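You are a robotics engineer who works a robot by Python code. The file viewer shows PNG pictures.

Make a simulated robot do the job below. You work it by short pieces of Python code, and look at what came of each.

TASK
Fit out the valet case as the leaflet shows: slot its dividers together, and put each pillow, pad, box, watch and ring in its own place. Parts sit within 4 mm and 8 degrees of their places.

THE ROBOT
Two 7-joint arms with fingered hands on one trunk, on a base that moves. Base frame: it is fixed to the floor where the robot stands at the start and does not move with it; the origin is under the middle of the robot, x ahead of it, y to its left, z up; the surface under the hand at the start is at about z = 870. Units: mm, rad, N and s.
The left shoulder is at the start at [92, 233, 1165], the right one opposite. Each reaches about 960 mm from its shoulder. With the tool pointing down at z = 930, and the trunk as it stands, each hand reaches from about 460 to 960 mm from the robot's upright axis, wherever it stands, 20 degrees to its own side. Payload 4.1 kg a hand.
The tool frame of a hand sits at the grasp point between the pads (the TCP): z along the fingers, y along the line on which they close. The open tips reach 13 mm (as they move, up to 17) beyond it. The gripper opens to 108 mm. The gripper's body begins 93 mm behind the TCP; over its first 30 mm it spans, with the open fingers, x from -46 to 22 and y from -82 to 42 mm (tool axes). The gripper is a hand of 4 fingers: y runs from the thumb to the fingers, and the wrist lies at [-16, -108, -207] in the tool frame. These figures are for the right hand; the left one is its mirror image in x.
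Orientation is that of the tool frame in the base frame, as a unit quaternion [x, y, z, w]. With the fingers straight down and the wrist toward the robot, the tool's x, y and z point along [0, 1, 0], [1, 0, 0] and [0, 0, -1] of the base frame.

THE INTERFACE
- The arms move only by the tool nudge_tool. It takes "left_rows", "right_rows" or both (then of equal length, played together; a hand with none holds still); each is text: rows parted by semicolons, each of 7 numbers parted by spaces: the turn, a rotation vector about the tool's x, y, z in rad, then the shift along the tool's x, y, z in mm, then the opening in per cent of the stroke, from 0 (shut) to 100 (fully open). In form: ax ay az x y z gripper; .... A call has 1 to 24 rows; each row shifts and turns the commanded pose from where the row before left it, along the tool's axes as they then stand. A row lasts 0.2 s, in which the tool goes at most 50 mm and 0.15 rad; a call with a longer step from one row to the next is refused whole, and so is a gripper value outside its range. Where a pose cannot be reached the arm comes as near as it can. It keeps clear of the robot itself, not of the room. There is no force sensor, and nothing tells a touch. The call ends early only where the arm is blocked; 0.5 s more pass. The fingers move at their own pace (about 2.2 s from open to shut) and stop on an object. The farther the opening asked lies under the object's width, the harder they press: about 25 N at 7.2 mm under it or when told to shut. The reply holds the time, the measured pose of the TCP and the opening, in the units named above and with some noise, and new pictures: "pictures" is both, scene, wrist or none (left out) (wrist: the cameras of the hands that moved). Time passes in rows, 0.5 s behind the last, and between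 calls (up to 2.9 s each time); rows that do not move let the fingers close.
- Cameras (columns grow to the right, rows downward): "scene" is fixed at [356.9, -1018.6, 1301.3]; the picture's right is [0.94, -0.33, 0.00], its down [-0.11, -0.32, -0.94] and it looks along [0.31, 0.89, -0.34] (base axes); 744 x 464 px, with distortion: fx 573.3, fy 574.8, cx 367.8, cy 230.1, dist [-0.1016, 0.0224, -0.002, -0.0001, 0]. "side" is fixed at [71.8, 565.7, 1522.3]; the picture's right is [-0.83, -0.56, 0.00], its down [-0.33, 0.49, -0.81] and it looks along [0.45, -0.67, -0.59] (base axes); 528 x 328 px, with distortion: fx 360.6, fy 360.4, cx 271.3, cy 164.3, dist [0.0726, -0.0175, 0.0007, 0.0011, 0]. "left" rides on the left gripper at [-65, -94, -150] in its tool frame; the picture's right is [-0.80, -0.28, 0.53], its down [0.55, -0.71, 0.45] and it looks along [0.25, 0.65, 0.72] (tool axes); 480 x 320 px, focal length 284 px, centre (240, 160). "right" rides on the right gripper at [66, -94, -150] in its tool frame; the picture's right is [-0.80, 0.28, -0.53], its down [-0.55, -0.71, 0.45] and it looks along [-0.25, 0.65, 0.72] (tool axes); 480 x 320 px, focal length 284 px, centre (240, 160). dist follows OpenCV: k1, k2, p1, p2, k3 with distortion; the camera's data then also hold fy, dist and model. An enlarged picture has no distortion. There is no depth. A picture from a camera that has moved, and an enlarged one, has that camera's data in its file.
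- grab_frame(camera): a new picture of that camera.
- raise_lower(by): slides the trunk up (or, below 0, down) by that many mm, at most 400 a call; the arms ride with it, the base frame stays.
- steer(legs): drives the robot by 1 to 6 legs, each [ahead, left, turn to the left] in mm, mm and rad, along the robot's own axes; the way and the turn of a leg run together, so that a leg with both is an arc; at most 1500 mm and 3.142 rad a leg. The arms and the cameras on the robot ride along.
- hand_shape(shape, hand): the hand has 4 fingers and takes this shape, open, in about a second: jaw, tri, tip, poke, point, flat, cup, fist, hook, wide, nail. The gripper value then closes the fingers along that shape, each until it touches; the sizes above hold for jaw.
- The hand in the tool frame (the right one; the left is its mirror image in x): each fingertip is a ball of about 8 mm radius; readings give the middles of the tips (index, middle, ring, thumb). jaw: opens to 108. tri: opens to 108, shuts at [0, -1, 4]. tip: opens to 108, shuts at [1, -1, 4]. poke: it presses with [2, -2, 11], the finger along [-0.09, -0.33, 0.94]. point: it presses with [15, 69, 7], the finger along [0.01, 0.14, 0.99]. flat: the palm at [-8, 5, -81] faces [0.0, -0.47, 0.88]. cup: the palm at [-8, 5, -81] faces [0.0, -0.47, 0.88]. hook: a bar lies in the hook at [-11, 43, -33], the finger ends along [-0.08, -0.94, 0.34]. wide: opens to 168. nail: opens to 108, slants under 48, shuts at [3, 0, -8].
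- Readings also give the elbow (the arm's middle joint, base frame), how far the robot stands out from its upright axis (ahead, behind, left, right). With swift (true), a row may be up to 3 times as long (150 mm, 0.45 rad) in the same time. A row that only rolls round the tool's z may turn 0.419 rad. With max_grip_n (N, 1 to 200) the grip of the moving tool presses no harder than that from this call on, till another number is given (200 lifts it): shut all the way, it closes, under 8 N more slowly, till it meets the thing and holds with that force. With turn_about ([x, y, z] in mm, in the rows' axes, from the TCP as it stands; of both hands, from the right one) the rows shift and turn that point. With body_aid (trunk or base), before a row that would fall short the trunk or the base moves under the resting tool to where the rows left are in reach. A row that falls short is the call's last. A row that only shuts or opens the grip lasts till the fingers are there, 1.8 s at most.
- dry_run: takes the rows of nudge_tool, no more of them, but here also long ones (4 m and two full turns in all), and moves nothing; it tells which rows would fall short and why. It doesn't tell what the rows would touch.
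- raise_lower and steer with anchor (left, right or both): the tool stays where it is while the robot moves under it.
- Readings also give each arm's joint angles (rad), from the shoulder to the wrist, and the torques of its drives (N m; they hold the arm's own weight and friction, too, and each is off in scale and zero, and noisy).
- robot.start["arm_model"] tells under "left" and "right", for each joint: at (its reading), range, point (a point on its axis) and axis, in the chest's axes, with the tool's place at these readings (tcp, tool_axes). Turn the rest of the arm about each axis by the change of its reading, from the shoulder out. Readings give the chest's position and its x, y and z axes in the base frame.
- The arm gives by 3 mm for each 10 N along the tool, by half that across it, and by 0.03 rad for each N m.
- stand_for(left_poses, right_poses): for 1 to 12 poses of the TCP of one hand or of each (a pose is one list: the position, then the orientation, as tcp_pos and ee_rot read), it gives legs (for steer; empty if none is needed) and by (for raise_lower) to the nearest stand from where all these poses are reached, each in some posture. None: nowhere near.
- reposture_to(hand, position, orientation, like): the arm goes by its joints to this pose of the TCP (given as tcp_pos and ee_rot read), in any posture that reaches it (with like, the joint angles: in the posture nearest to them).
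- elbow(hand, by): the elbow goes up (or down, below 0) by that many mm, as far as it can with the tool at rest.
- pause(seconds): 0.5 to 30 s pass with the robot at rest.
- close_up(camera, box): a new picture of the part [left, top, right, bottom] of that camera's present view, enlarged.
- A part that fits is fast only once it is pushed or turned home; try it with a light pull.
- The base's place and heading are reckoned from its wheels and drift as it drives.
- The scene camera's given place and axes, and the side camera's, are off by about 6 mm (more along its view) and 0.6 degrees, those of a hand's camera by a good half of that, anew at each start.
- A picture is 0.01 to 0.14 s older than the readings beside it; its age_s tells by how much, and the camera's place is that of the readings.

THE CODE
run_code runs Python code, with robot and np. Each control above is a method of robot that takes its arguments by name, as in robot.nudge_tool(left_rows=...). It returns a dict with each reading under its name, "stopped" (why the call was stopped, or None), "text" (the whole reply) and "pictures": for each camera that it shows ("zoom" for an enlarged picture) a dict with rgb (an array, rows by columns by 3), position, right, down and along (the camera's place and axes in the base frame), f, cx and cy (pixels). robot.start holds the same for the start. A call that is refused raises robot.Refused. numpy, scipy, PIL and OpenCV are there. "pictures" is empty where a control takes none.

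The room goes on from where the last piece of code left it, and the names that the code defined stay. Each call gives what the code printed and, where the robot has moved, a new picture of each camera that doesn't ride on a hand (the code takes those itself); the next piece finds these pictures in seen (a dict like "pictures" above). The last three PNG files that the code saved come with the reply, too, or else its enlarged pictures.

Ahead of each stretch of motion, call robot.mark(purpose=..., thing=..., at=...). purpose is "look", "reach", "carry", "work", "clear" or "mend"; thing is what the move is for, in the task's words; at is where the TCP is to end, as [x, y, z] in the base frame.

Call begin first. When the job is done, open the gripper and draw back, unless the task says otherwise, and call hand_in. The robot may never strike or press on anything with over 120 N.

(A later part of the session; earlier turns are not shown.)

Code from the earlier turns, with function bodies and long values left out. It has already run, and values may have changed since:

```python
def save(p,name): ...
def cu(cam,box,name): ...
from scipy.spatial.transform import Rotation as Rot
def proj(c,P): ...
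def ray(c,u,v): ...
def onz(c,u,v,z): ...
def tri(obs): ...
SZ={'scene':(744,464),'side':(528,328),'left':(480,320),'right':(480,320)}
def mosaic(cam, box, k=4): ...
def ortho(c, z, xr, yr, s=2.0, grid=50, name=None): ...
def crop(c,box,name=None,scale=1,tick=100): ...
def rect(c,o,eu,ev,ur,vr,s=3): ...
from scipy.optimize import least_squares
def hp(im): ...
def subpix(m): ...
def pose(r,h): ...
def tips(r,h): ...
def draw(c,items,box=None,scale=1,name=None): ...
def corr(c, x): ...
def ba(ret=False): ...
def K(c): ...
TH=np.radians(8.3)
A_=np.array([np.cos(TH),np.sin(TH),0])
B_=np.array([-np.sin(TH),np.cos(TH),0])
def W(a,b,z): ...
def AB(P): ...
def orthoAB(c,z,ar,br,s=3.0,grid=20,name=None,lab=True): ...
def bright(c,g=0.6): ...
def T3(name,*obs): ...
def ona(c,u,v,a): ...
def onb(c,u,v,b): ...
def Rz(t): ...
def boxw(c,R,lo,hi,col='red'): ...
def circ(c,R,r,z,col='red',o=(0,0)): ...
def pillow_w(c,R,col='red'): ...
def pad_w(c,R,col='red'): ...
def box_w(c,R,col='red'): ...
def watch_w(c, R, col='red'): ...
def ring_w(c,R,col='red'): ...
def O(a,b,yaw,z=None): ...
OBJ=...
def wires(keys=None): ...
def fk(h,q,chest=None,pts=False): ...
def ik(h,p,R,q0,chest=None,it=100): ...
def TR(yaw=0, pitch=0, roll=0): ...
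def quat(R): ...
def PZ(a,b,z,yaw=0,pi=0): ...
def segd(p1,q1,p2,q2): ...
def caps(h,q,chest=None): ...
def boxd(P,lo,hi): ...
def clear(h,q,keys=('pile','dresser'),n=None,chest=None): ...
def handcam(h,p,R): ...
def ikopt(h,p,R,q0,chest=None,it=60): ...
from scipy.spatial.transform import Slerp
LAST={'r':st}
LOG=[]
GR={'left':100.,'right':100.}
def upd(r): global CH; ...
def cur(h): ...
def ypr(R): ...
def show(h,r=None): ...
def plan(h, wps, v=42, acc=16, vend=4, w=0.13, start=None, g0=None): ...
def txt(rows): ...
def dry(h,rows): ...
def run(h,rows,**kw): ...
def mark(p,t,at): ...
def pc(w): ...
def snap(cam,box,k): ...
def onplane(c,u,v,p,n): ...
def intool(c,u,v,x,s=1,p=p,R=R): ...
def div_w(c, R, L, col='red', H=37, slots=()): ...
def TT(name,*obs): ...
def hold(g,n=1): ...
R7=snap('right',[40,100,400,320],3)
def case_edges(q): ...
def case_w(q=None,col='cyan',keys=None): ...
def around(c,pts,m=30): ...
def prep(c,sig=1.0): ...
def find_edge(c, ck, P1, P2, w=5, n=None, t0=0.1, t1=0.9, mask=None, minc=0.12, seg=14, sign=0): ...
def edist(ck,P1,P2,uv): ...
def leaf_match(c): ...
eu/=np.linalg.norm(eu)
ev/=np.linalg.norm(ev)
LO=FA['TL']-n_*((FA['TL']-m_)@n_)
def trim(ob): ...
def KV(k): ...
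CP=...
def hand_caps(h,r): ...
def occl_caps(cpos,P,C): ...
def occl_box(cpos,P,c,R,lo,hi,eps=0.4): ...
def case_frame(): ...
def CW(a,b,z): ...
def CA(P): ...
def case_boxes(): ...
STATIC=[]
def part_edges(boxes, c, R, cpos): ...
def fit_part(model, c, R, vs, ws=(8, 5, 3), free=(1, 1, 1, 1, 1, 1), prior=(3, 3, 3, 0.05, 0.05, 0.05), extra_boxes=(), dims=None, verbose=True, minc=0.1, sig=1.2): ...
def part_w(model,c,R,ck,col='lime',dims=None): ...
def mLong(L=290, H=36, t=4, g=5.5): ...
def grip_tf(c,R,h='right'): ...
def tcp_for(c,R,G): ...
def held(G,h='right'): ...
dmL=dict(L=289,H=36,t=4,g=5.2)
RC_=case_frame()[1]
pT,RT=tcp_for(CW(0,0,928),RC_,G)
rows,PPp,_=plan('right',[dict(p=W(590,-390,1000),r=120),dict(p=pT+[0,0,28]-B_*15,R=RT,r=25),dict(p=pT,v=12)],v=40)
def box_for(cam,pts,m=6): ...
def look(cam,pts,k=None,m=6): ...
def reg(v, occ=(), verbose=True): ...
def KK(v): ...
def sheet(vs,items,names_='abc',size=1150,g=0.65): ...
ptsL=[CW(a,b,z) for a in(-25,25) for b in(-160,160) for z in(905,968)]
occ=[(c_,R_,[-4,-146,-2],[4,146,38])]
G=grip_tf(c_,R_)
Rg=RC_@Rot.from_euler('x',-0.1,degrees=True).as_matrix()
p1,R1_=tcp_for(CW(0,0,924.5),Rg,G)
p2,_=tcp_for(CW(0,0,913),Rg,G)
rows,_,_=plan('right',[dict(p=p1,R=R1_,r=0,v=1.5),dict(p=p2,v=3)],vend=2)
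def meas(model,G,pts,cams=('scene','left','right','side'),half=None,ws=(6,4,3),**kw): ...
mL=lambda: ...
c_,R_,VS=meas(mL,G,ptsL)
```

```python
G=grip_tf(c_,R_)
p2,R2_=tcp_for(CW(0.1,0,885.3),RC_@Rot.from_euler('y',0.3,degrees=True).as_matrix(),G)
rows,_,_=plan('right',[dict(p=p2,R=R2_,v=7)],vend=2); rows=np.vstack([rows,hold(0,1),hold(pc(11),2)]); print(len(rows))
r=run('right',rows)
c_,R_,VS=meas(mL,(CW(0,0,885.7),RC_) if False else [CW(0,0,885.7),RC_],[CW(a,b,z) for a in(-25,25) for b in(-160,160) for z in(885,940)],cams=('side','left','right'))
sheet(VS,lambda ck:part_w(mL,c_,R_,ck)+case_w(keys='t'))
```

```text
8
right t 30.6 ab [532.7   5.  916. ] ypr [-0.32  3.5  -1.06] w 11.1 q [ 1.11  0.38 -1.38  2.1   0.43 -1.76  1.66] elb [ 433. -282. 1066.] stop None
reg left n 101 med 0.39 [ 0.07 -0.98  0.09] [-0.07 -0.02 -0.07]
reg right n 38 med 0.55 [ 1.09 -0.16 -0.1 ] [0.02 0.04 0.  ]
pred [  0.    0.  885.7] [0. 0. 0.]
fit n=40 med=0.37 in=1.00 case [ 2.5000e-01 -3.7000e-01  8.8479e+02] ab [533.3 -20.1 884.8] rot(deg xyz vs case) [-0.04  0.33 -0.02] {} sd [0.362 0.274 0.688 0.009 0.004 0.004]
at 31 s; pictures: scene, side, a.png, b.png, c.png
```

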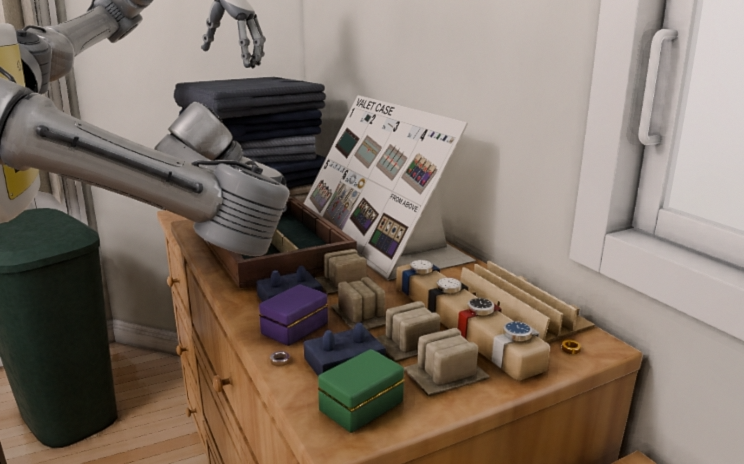

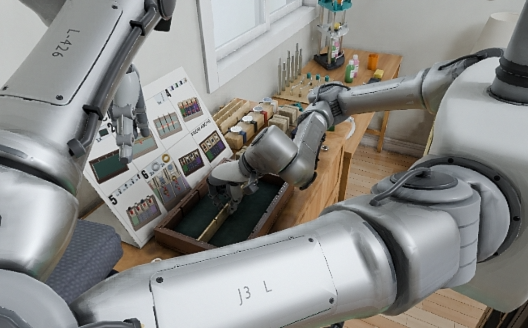

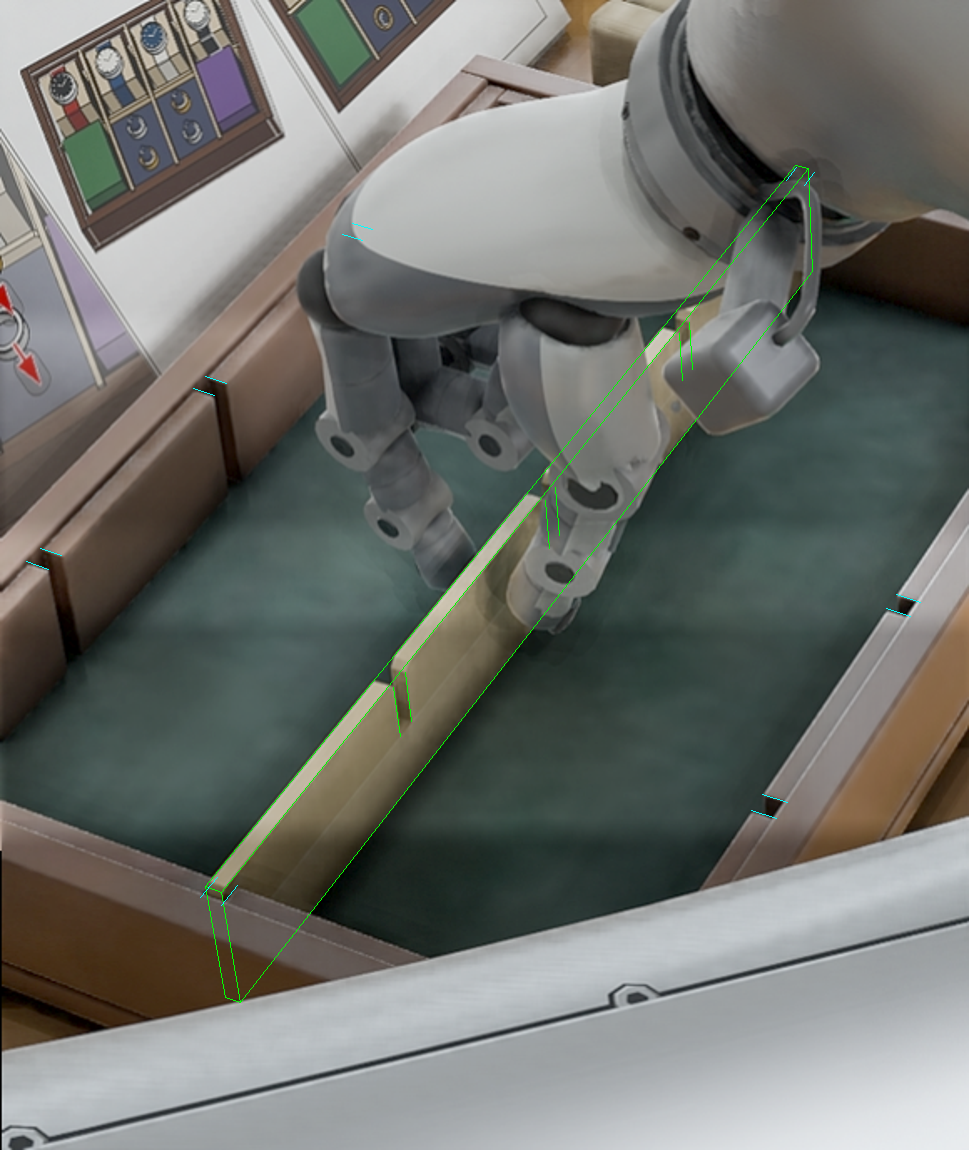

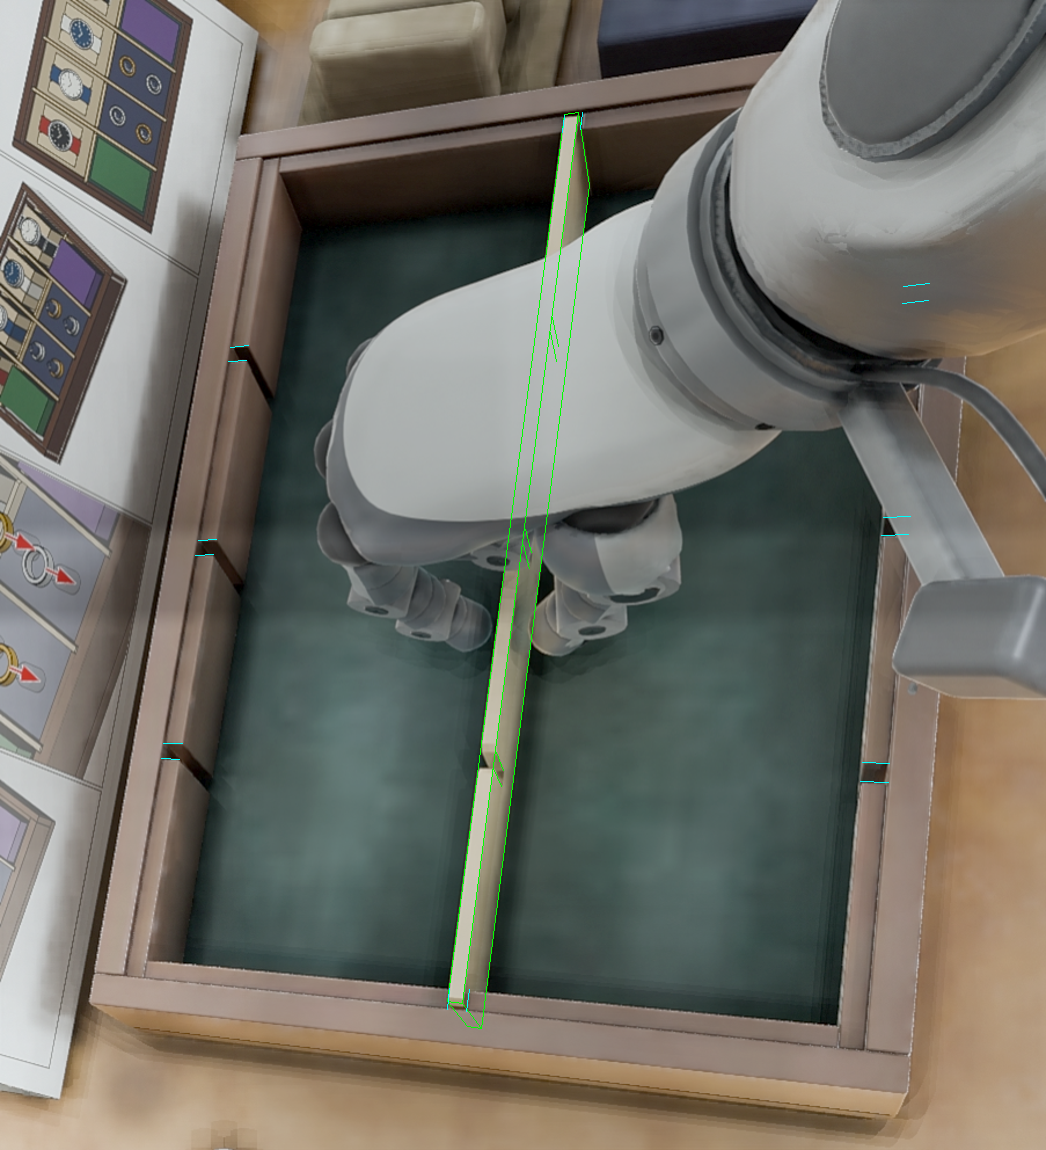

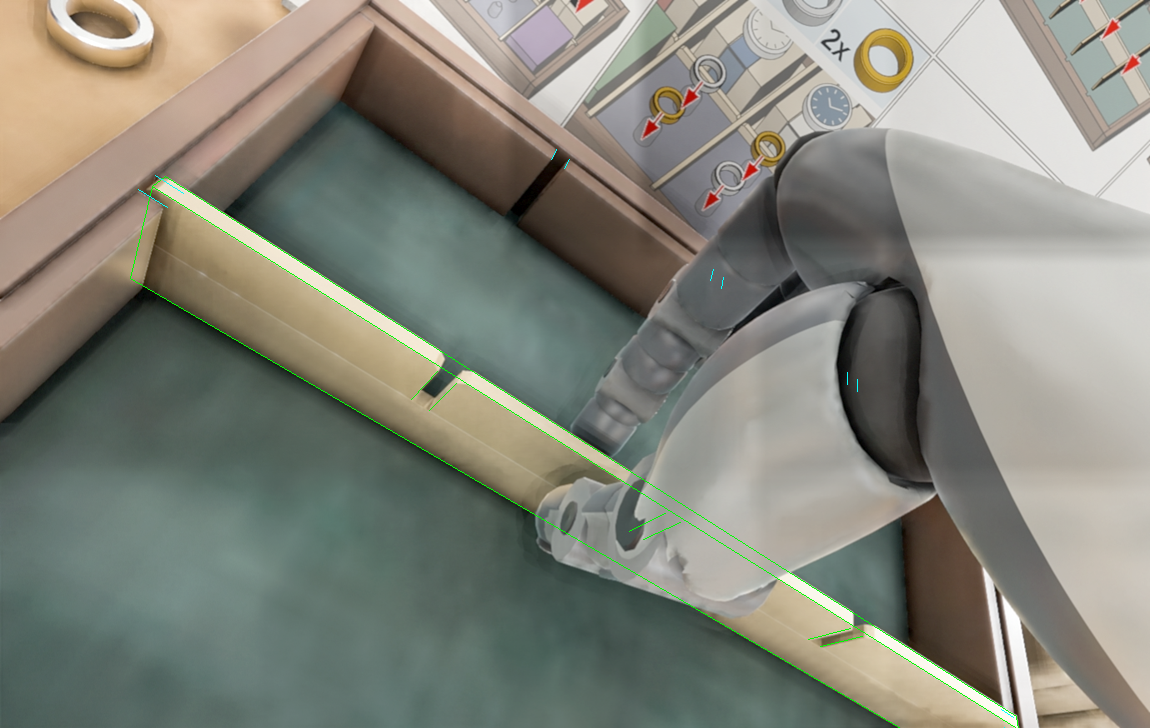

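```python
CP['zf']=885.2
STATIC.append((c_.copy(),R_.copy(),[-2,-144.5,0],[2,144.5,36])); LONG=(c_.copy(),R_.copy())
def mShort(L=199,H=36,t=4,g=5.2):
    ln=[([s*t/2,e*g/2,2],[s*t/2,e*g/2,H/2],[s,0,0]) for s in(-1,1) for e in(-1,1)]
    return dict(boxes=[([-t/2,-L/2,0],[t/2,L/2,H],0)],lines=ln,skip=lambda q:(q[2]<1 and abs(q[1])<8))
Sk=snap('scene',[455,245,600,350],6); Dk=snap('side',[200,90,288,140],6)
SH={'S1':[W(753.5,-441.5,877.5),Rz(TH)@Rot.from_euler('y',11,degrees=True).as_matrix()],'S2':[W(785,-440.8,877.5),Rz(TH)],'S3':[W(815.3,-440.8,877.5),Rz(TH)]}
holder=(W(688.5,-440,872),Rz(TH),[-27,-152,0],[27,152,42]); wts=[(OBJ[k][0],OBJ[k][1],[-31,-19,-45],[31,19,0]) for k in('wB','wK','wR','wW')]
for k in SH:
    oth=[(*SH[j],[-2.5,-100,0],[2.5,100,36.5]) for j in SH if j!=k]+[holder]+wts
    c,R,dm=fit_part(mShort,*SH[k],[Sk,Dk,R7],extra_boxes=oth,dims=dict(L=199,H=36) if k=='S1' else None,ws=(5,4,3)); SH[k]=[c,R]; print(k,'top',AB(c+R[:,2]*36).round(1))
sheet([Sk,Dk,R7],lambda ck:sum([part_w(mShort,*SH[k],ck) for k in SH],[]))
sc=robot.grab_frame(camera='scene')['pictures']['scene']; sc['cam']='scene'
el=np.array(LAST['r']['right_elbow']); print('elbow',AB(el),'bottom',[AB(onb(K(sc),240-2,253+0.2,b)).round(0) for b in (-340,-380,-400)])
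```

```text
fit n=70 med=0.38 in=1.00 case [ 217.01 -424.33  877.69] ab [ 755.1 -441.5  877.7] rot(deg xyz vs case) [-0.09  8.41 -0.81] {'L': 199.93, 'H': 35.92} sd [0.549 0.307 0.956 0.002 0.015 0.003 0.623 0.951]
S1 top [ 760.3 -441.4  913.3]
fit n=93 med=0.48 in=1.00 case [ 247.48 -423.51  877.34] ab [ 785.5 -440.3  877.3] rot(deg xyz vs case) [ 0.14  0.8  -0.4 ] {} sd [0.169 0.153 0.155 0.002 0.007 0.001]
S2 top [ 786.  -440.4  913.3]
fit n=96 med=0.38 in=0.99 case [ 278.16 -424.03  877.11] ab [ 816.2 -440.4  877.1] rot(deg xyz vs case) [-0.11 -3.66 -0.8 ] {} sd [0.118 0.19  0.151 0.002 0.004 0.002]
S3 top [ 813.9 -440.4  913. ]
elbow [ 388.12525382 -341.10105152 1066.4       ] bottom [array([ 388., -340., 1007.]), array([ 378., -380., 1023.]), array([ 373., -400., 1031.])]
at 31 s; pictures: a.png, b.png, c.png
```

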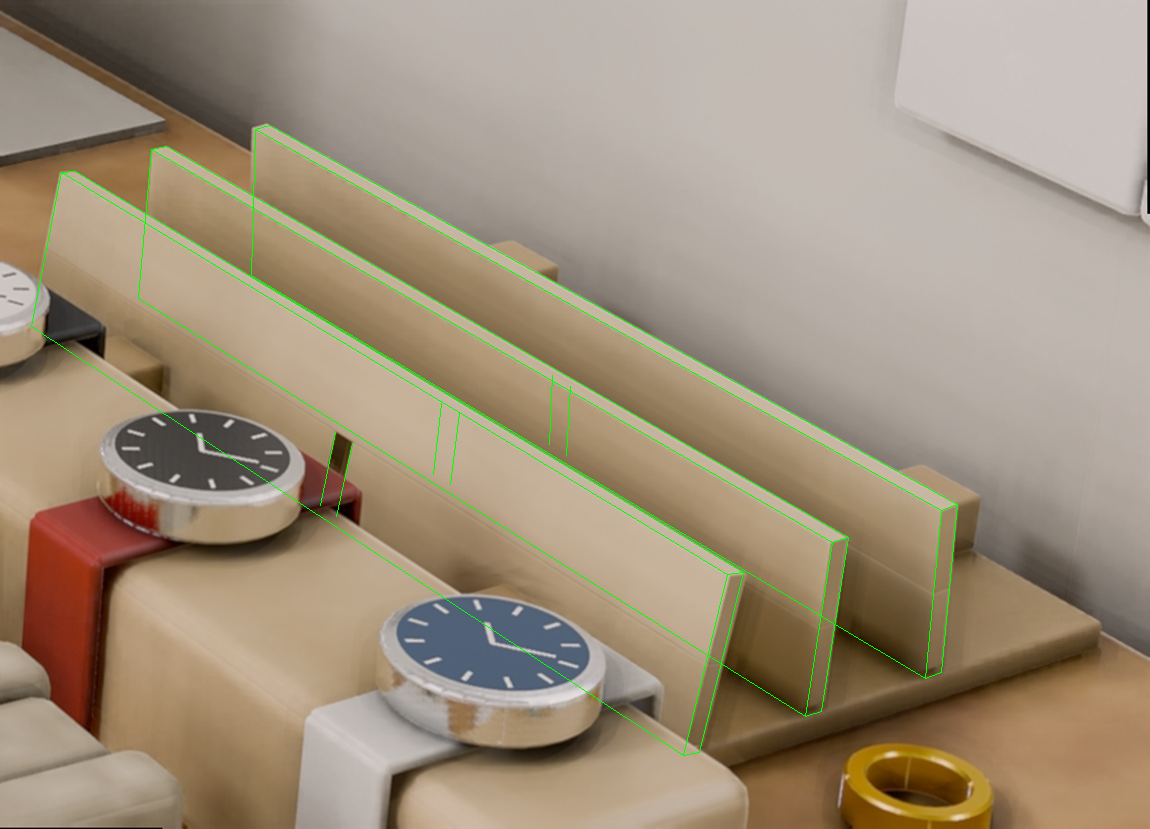

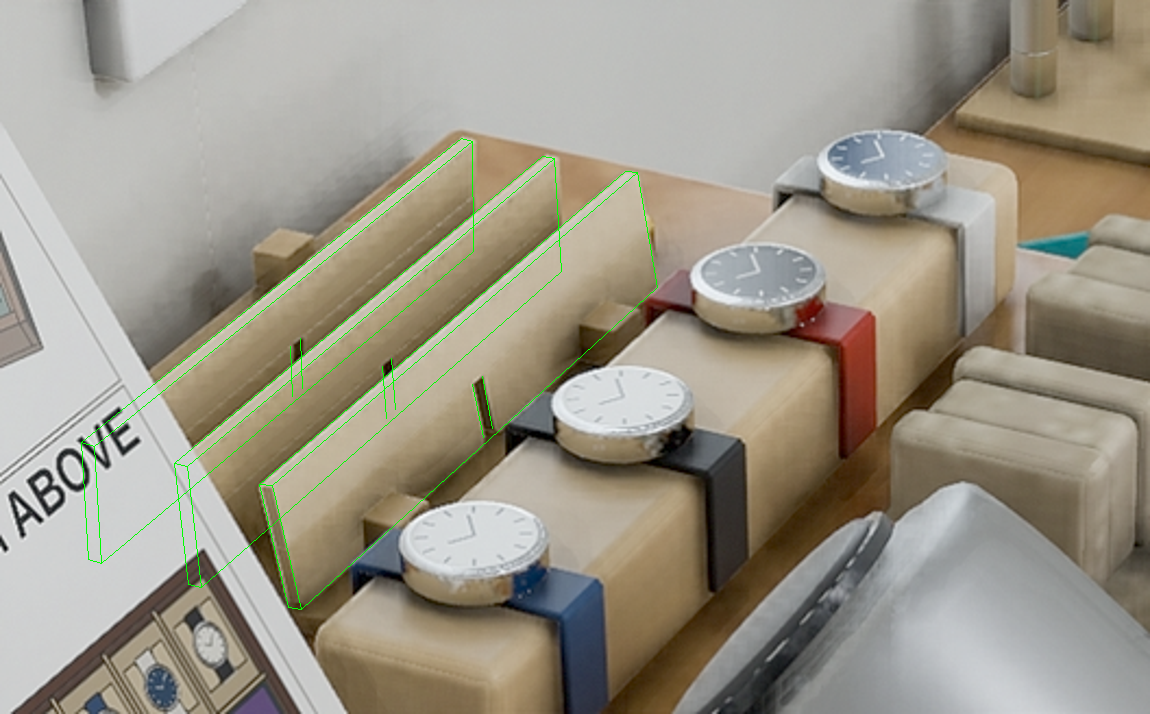

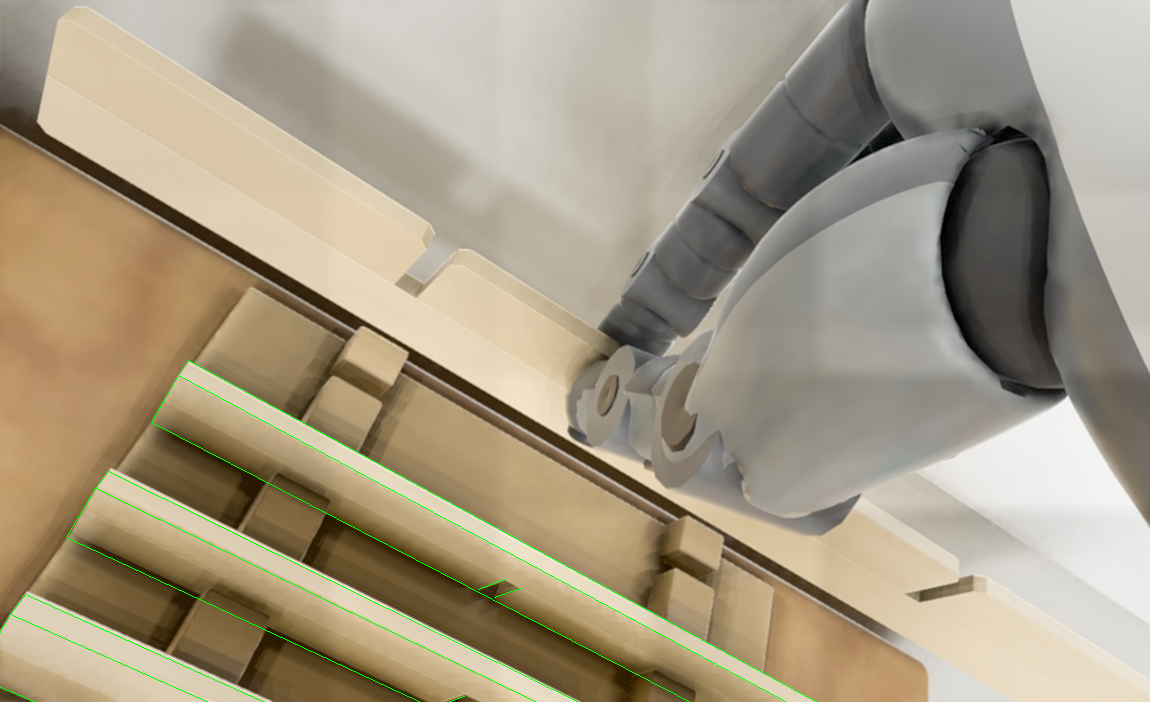

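```python
p,R=cur('right')
mark('clear','long divider',p+[0,0,60])
hov=W(760,-457.4,927)
rows,PPp,_=plan('right',[dict(p=p+[0,0,65],r=40,v=25),dict(p=W(610,-330,990),r=120),dict(p=hov+[0,0,45],R=TR(0,4),r=35),dict(p=hov,v=18)],v=44); print(len(rows),dry('right',rows)['text'][:30]); print(AB(PPp).round(0).tolist())
mark('reach','short divider 1',hov-[0,0,18])
r=run('right',rows)
def campose(h):
    c=robot.grab_frame(camera=h)['pictures'][h]; return c
MOUNT=[]
def cam_tcp(h):
    c=campose(h); sx=1 if h=='right' else -1
    A=np.stack([c['right'],c['down'],c['along']],1); U,_,Vt=np.linalg.svd(A); A=U@Vt
    M=np.array([[-0.7983,0.2822*sx,-0.5320*sx],[-0.5483*sx,-0.7062,0.448],[-0.2493*sx,0.6493,0.7185]]).T; U,_,Vt=np.linalg.svd(M); M=U@Vt
    R=A@M.T; return c['position']-R@np.array([65.5*sx,-93.7,-149.7]),R
pc_,Rc=cam_tcp('right'); print(AB(pc_).round(1),ypr(Rc).round(2))
V=[look('right',[W(a,b,z) for a in(745,790) for b in(-520,-380) for z in(890,945)],4),look('scene',[W(a,b,z) for a in(730,790) for b in(-520,-380) for z in(890,970)])]
sheet(V,lambda ck:sum([part_w(mShort,*SH[k],ck) for k in SH],[])+[('ball',P,8) for P in tips(r,'right')[[0,3]]])
```

```text
19 every row is in reach
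right fi
[[533.0, 5.0, 916.0], [533.0, 5.0, 929.0], [533.0, 5.0, 953.0], [535.0, -6.0, 974.0], [542.0, -37.0, 982.0], [552.0, -78.0, 983.0], [561.0, -120.0, 984.0], [571.0, -161.0, 985.0], [581.0, -203.0, 987.0], [591.0, -244.0, 987.0], [606.0, -284.0, 988.0], [625.0, -322.0, 987.0], [650.0, -357.0, 985.0], [679.0, -388.0, 982.0], [711.0, -416.0, 978.0], [736.0, -437.0, 975.0], [753.0, -451.0, 968.0], [760.0, -457.0, 953.0], [760.0, -457.0, 936.0], [760.0, -457.0, 927.0]]
right t 35.1 ab [ 760.1 -456.8  926. ] ypr [ 0.14  3.89 -0.12] w 11.0 q [ 1.03  0.96 -1.06  1.38  0.99 -0.84  0.61] elb [ 371. -484. 1143.] stop None
[ 761.  -457.1  927.6] [ 0.13  3.78 -0.22]
at 35 s; pictures: scene, side, a.png, b.png
```

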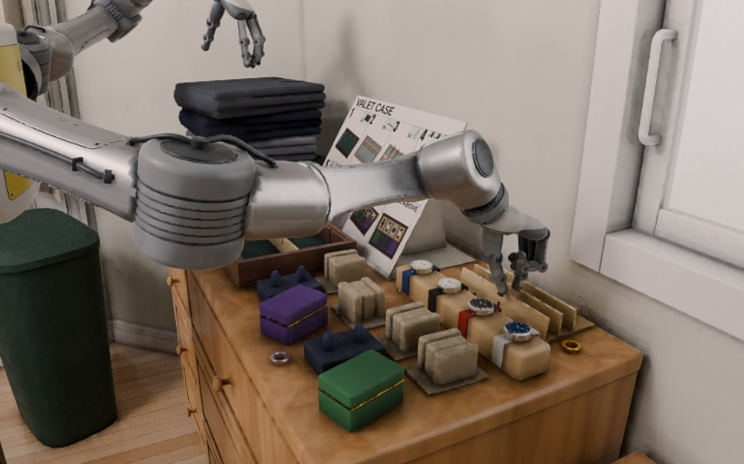

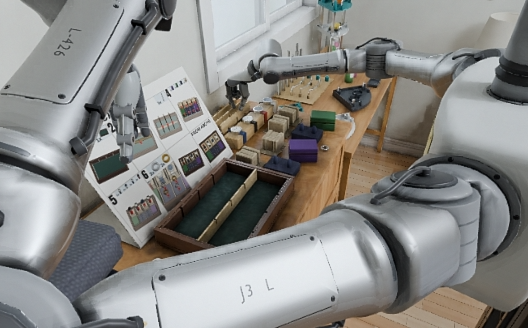

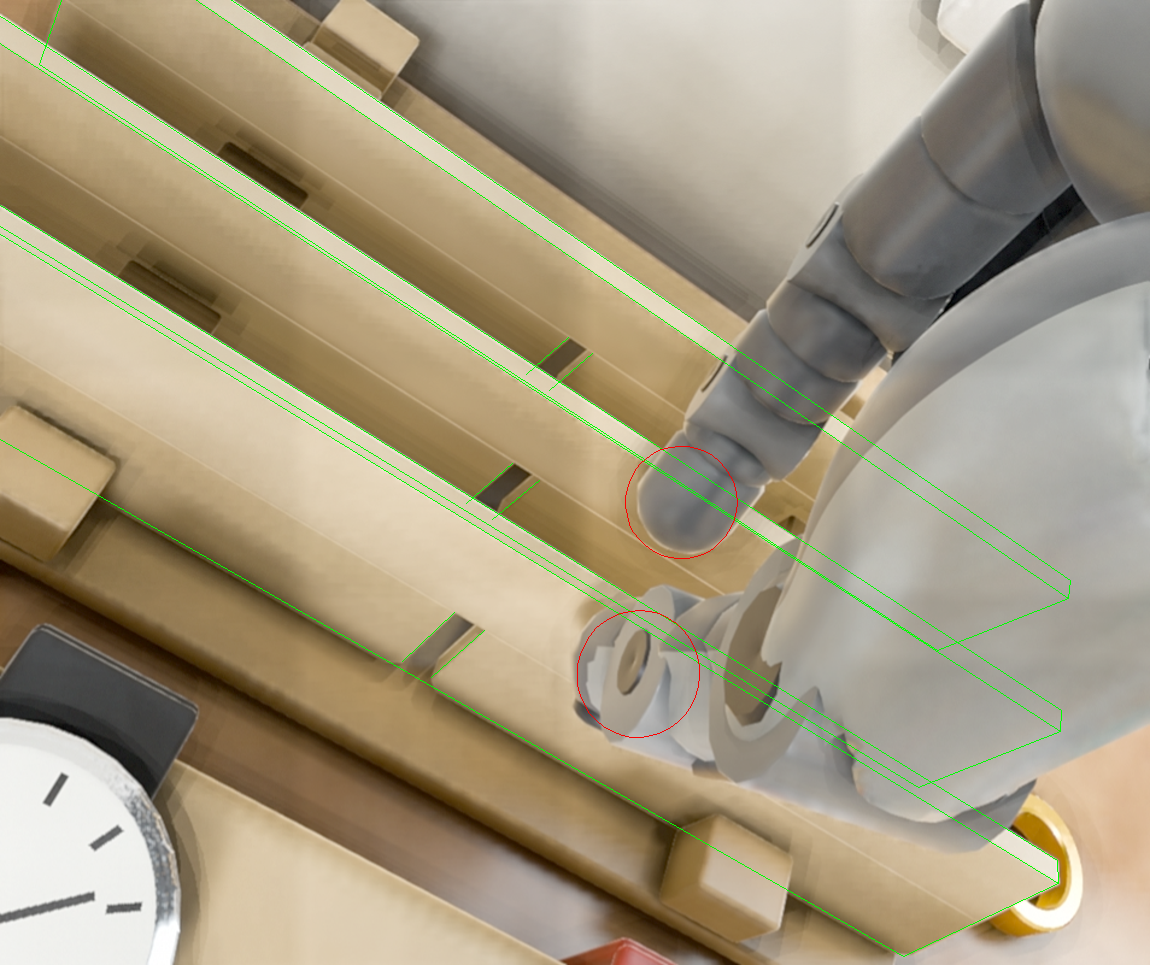

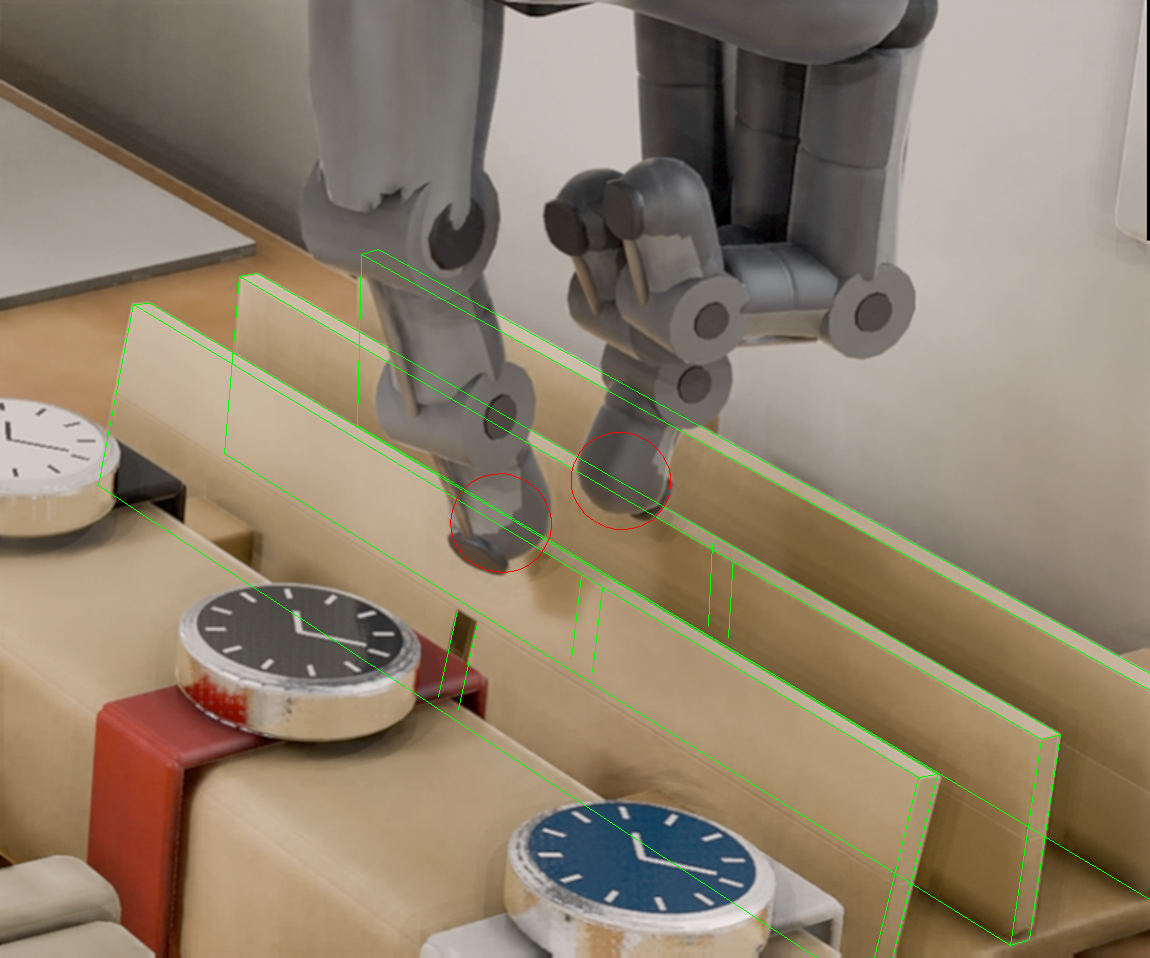

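```python
EST={}
def cur(h):
    key=(h,LAST['r']['t'],len(LOG))
    if key not in EST:
        p1,R1=pose(LAST['r'],h); p2,R2=cam_tcp(h)
        EST[key]=((p1+p2)/2,Rot.from_matrix(np.array([R1,R2])).mean().as_matrix())
    return EST[key]
rows,_,_=plan('right',[dict(p=W(760,-457.4,914),R=TR(0,4),r=2,v=7),dict(p=W(757.3,-457.4,908.5),v=4)],vend=2)
rows=np.vstack([rows,hold(GR['right']),hold(0,2)]); print(len(rows))
r=run('right',rows)
mS=lambda:mShort(L=199.5)
def rackfit(k,c0,R0_):
    oth=[(*SH[j],[-2.5,-100,0],[2.5,100,36.5]) for j in SH if j!=k]+[holder]+wts
    pp=[c0+R0_@np.array([x,y,z]) for x in(-8,8) for y in(-105,105) for z in(0,45)]
    V=[look('scene',pp),look('right',pp),look('side',pp)]
    c,R,_=fit_part(mS,c0,R0_,V,extra_boxes=oth,ws=(6,4,3),prior=(3,3,3,.02,.1,.02)); sheet(V[:2],lambda ck:part_w(mS,c,R,ck)); return c,R
c_,R_=rackfit('S1',W(755.1,-441.5,877.5),Rz(TH)@Rot.from_euler('y',2,degrees=True).as_matrix())
G=grip_tf(c_,R_); print(G[0])
```

```text
7
right t 38.4 ab [ 757.8 -457.8  909.9] ypr [0.05 4.   0.28] w 1.1 q [ 1.    0.95 -1.06  1.37  0.97 -0.82  0.62] elb [ 365. -486. 1132.] stop None
fit n=66 med=0.73 in=0.88 case [ 217.72 -423.31  876.57] ab [ 755.8 -440.4  876.6] rot(deg xyz vs case) [ 0.52  3.86 -0.31] {} sd [0.162 0.094 0.203 0.002 0.006 0.002]
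[16.97923089 -4.12072475 32.28922207]
at 38 s; pictures: scene, side, a.png, b.png
```

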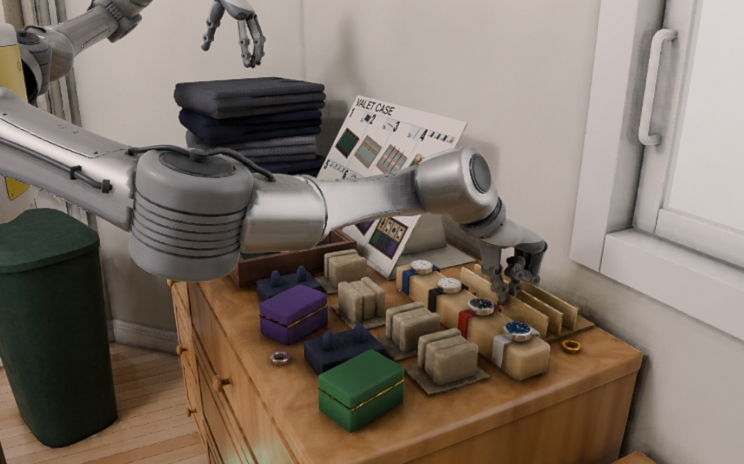

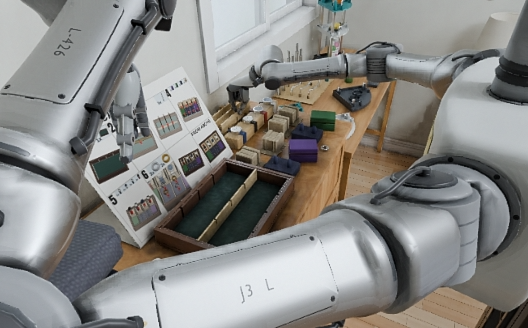

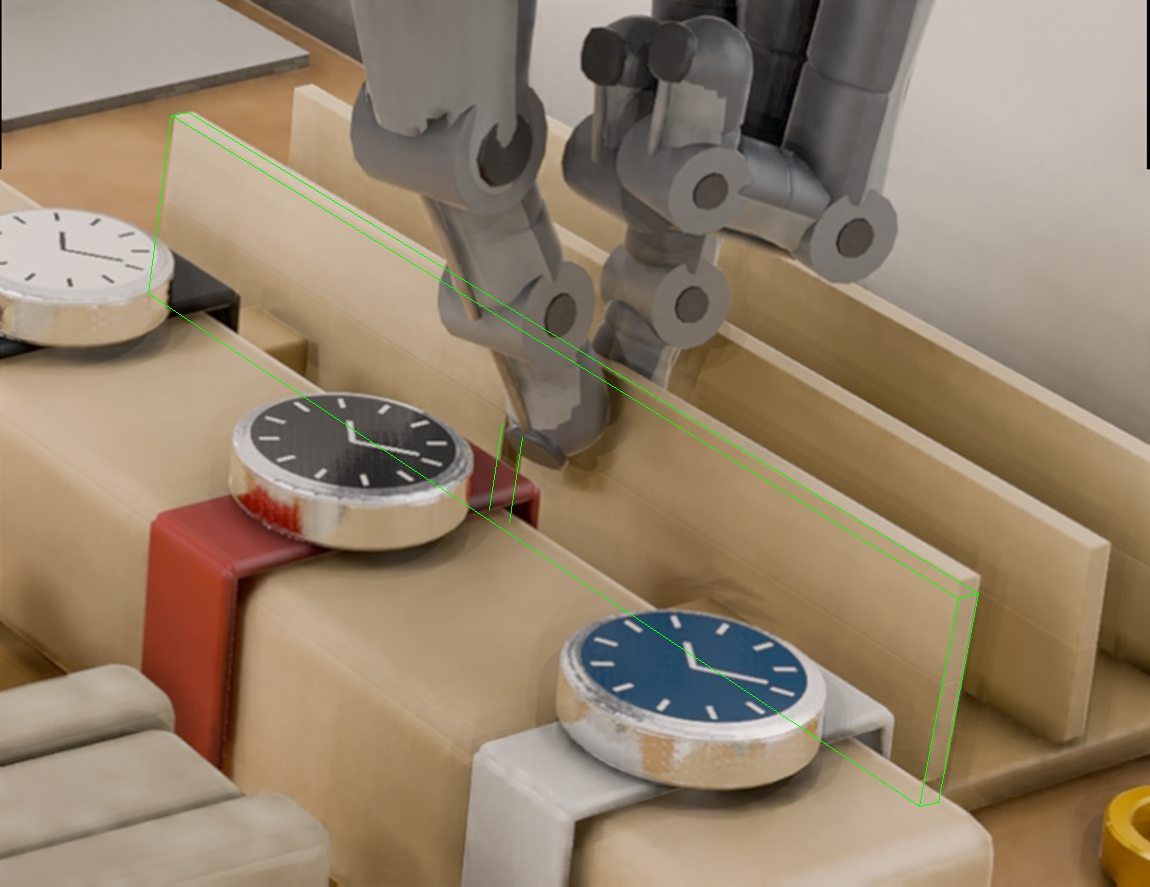

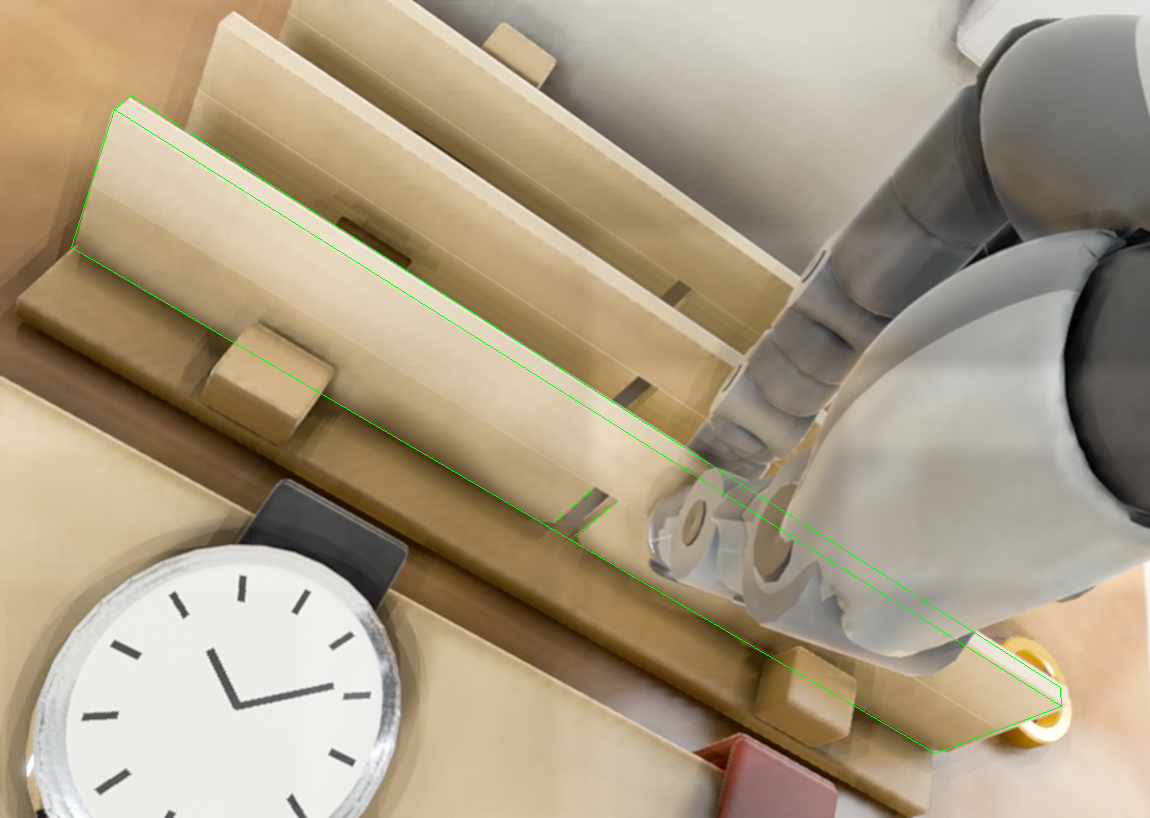

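```python
def rackfit(k,c0,R0_):
    oth=[(*SH[j],[-2.5,-100,0],[2.5,100,36.5]) for j in SH if j!=k]+[holder]+wts
    pp=[c0+R0_@np.array([x,y,z]) for x in(-8,8) for y in(-105,105) for z in(0,45)]
    V=[look('scene',pp),look('right',pp),look('side',pp)]
    c,R,_=fit_part(mS,c0,R0_,V,extra_boxes=oth,ws=(6,4,3),free=(1,1,0,0,1,1),prior=(3,3,3,.02,.1,.02)); sheet(V[:1],lambda ck:part_w(mS,c,R,ck),size=800); return c,R
c_,R_=rackfit('S1',W(755.5,-441.3,877.3),Rz(TH)@Rot.from_euler('y',3.5,degrees=True).as_matrix())
G=grip_tf(c_,R_); print(G[0]); SH.pop('S1')
RS=RC_@Rz(np.pi/2)
def carry_short(k,bcase,G):
    p,R=cur('right'); pT,RT=tcp_for(CW(0,bcase,929),RS,G); print(AB(pT).round(1),ypr(RT).round(1))
    Rm=Slerp([0,1],Rot.from_matrix(np.array([R,RT])))
    rows,PPp,RRp=plan('right',[dict(p=p+[0,0,28],v=12,r=5),dict(p=p+[0,0,85]-A_*5,r=35,v=28),dict(p=W(570,-350,1000),R=Rm(0.45).as_matrix(),r=110),dict(p=pT+[0,0,28]-B_*15,R=RT,r=25),dict(p=pT,v=12)],v=40,w=0.14)
    # clearance of the divider's corners from the leaflet
    nl=np.cross(eu,ev); nl*=np.sign(nl[2]); m=1e9
    for pp,RR_ in zip(PPp,RRp):
        for y in(-100,0,100):
            P=pp+RR_@(G[0]+G[1]@np.array([0,y,0]))
            if AB(P)[1]>-285: m=min(m,(P-LO)@nl)
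    d=dry('right',rows)['text']; print(len(rows),'leaflet clearance',round(m),d[:200])
    return rows,pT,d.startswith('every')
rows,pT,ok=carry_short('S1',71,G)
```

```text
fit n=61 med=0.77 in=0.84 case [ 217.62 -423.54  877.29] ab [ 755.7 -440.7  877.3] rot(deg xyz vs case) [ 0.02  3.68 -0.3 ] {} sd [0.163 0.081 0.006 0.001]
[16.75020025 -4.16665324 31.56624347]
[549.1  51.3 960.8] [90.4  7.7  0.2]
24 leaflet clearance 54 every row is in reach
right fingertips at the last pose, as now bent (base frame): [[534.0, 138.0, 956.0], [547.0, 122.0, 1021.0], [566.0, 121.0, 1029.0], [537.0, 125.0, 955.0]]
at 38 s; pictures: scene, side, a.png
```

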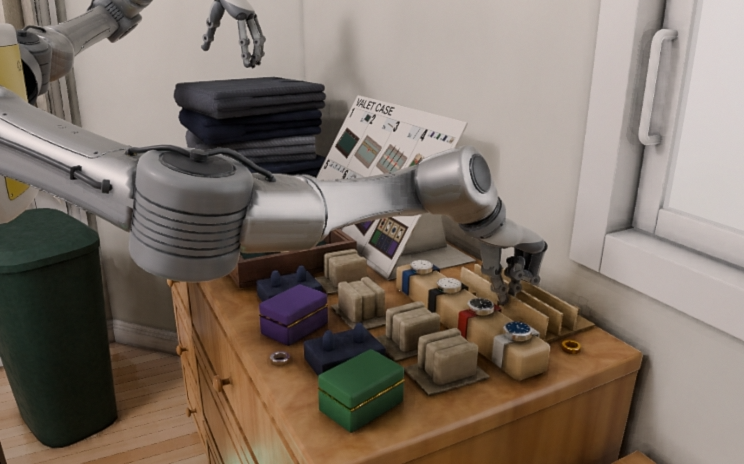

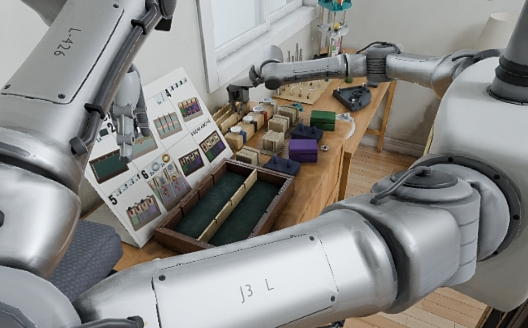

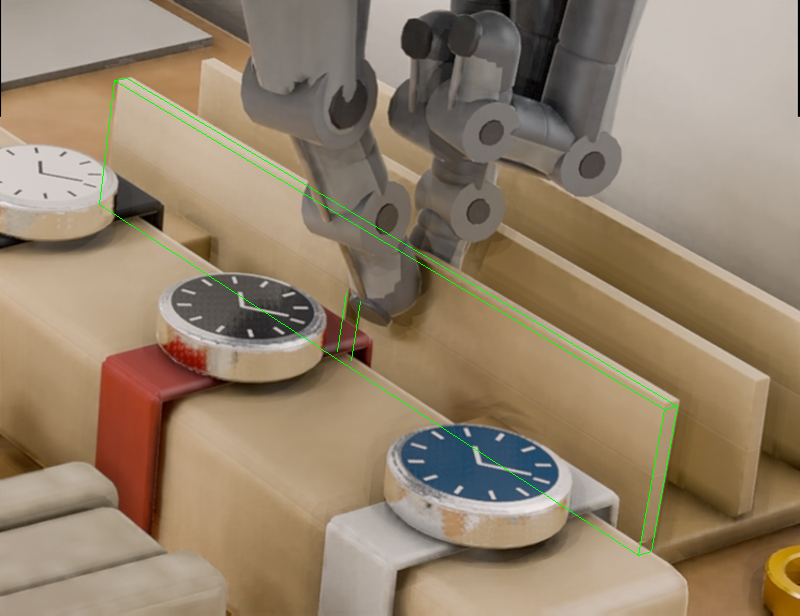

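```python
mark('carry','short divider 1',pT-[0,0,44])
r=run('right',rows)
def ptsS(b): return [CW(a,b+db,z) for a in(-115,115) for db in(-20,20) for z in(905,968)]
c_,R_,VS=meas(mS,G,ptsS(71))
def ends(c,R,L=100): print('ends',[CA(c+R@np.array([0,y,0])).round(2).tolist() for y in(L,0,-L)],'top',CA(c+R[:,2]*36).round(2).tolist())
ends(c_,R_)
sheet(VS,lambda ck:part_w(mS,c_,R_,ck)+case_w(keys='t')+part_w(mL,*LONG,ck,'orange'))
```

```text
right t 44.5 ab [550.5  51.9 959.4] ypr [90.08  7.6   0.13] w 1.3 q [ 1.23  0.53 -1.14  1.85  1.53 -0.92 -0.27] elb [ 449. -324. 1136.] stop None
reg left n 89 med 0.78 [-0.07 -0.1   0.11] [ 0.03 -0.03 -0.  ]
reg right n 33 med 0.37 [ 0.74 -1.18 -0.31] [0.03 0.03 0.  ]
pred [  2.2   71.46 927.5 ] [-8.000e-02  4.000e-02  8.974e+01]
fit n=42 med=0.46 in=0.98 case [  1.95  71.03 927.2 ] ab [534.1  51.3 927.2] rot(deg xyz vs case) [ 3.00e-02 -2.02e+00  8.98e+01] {} sd [0.199 0.118 0.201 0.004 0.006 0.002]
ends [[-98.05, 71.38, 927.24], [1.95, 71.03, 927.2], [101.95, 70.69, 927.15]] top [1.96, 69.76, 963.17]
at 44 s; pictures: scene, side, a.png, b.png, c.png
```

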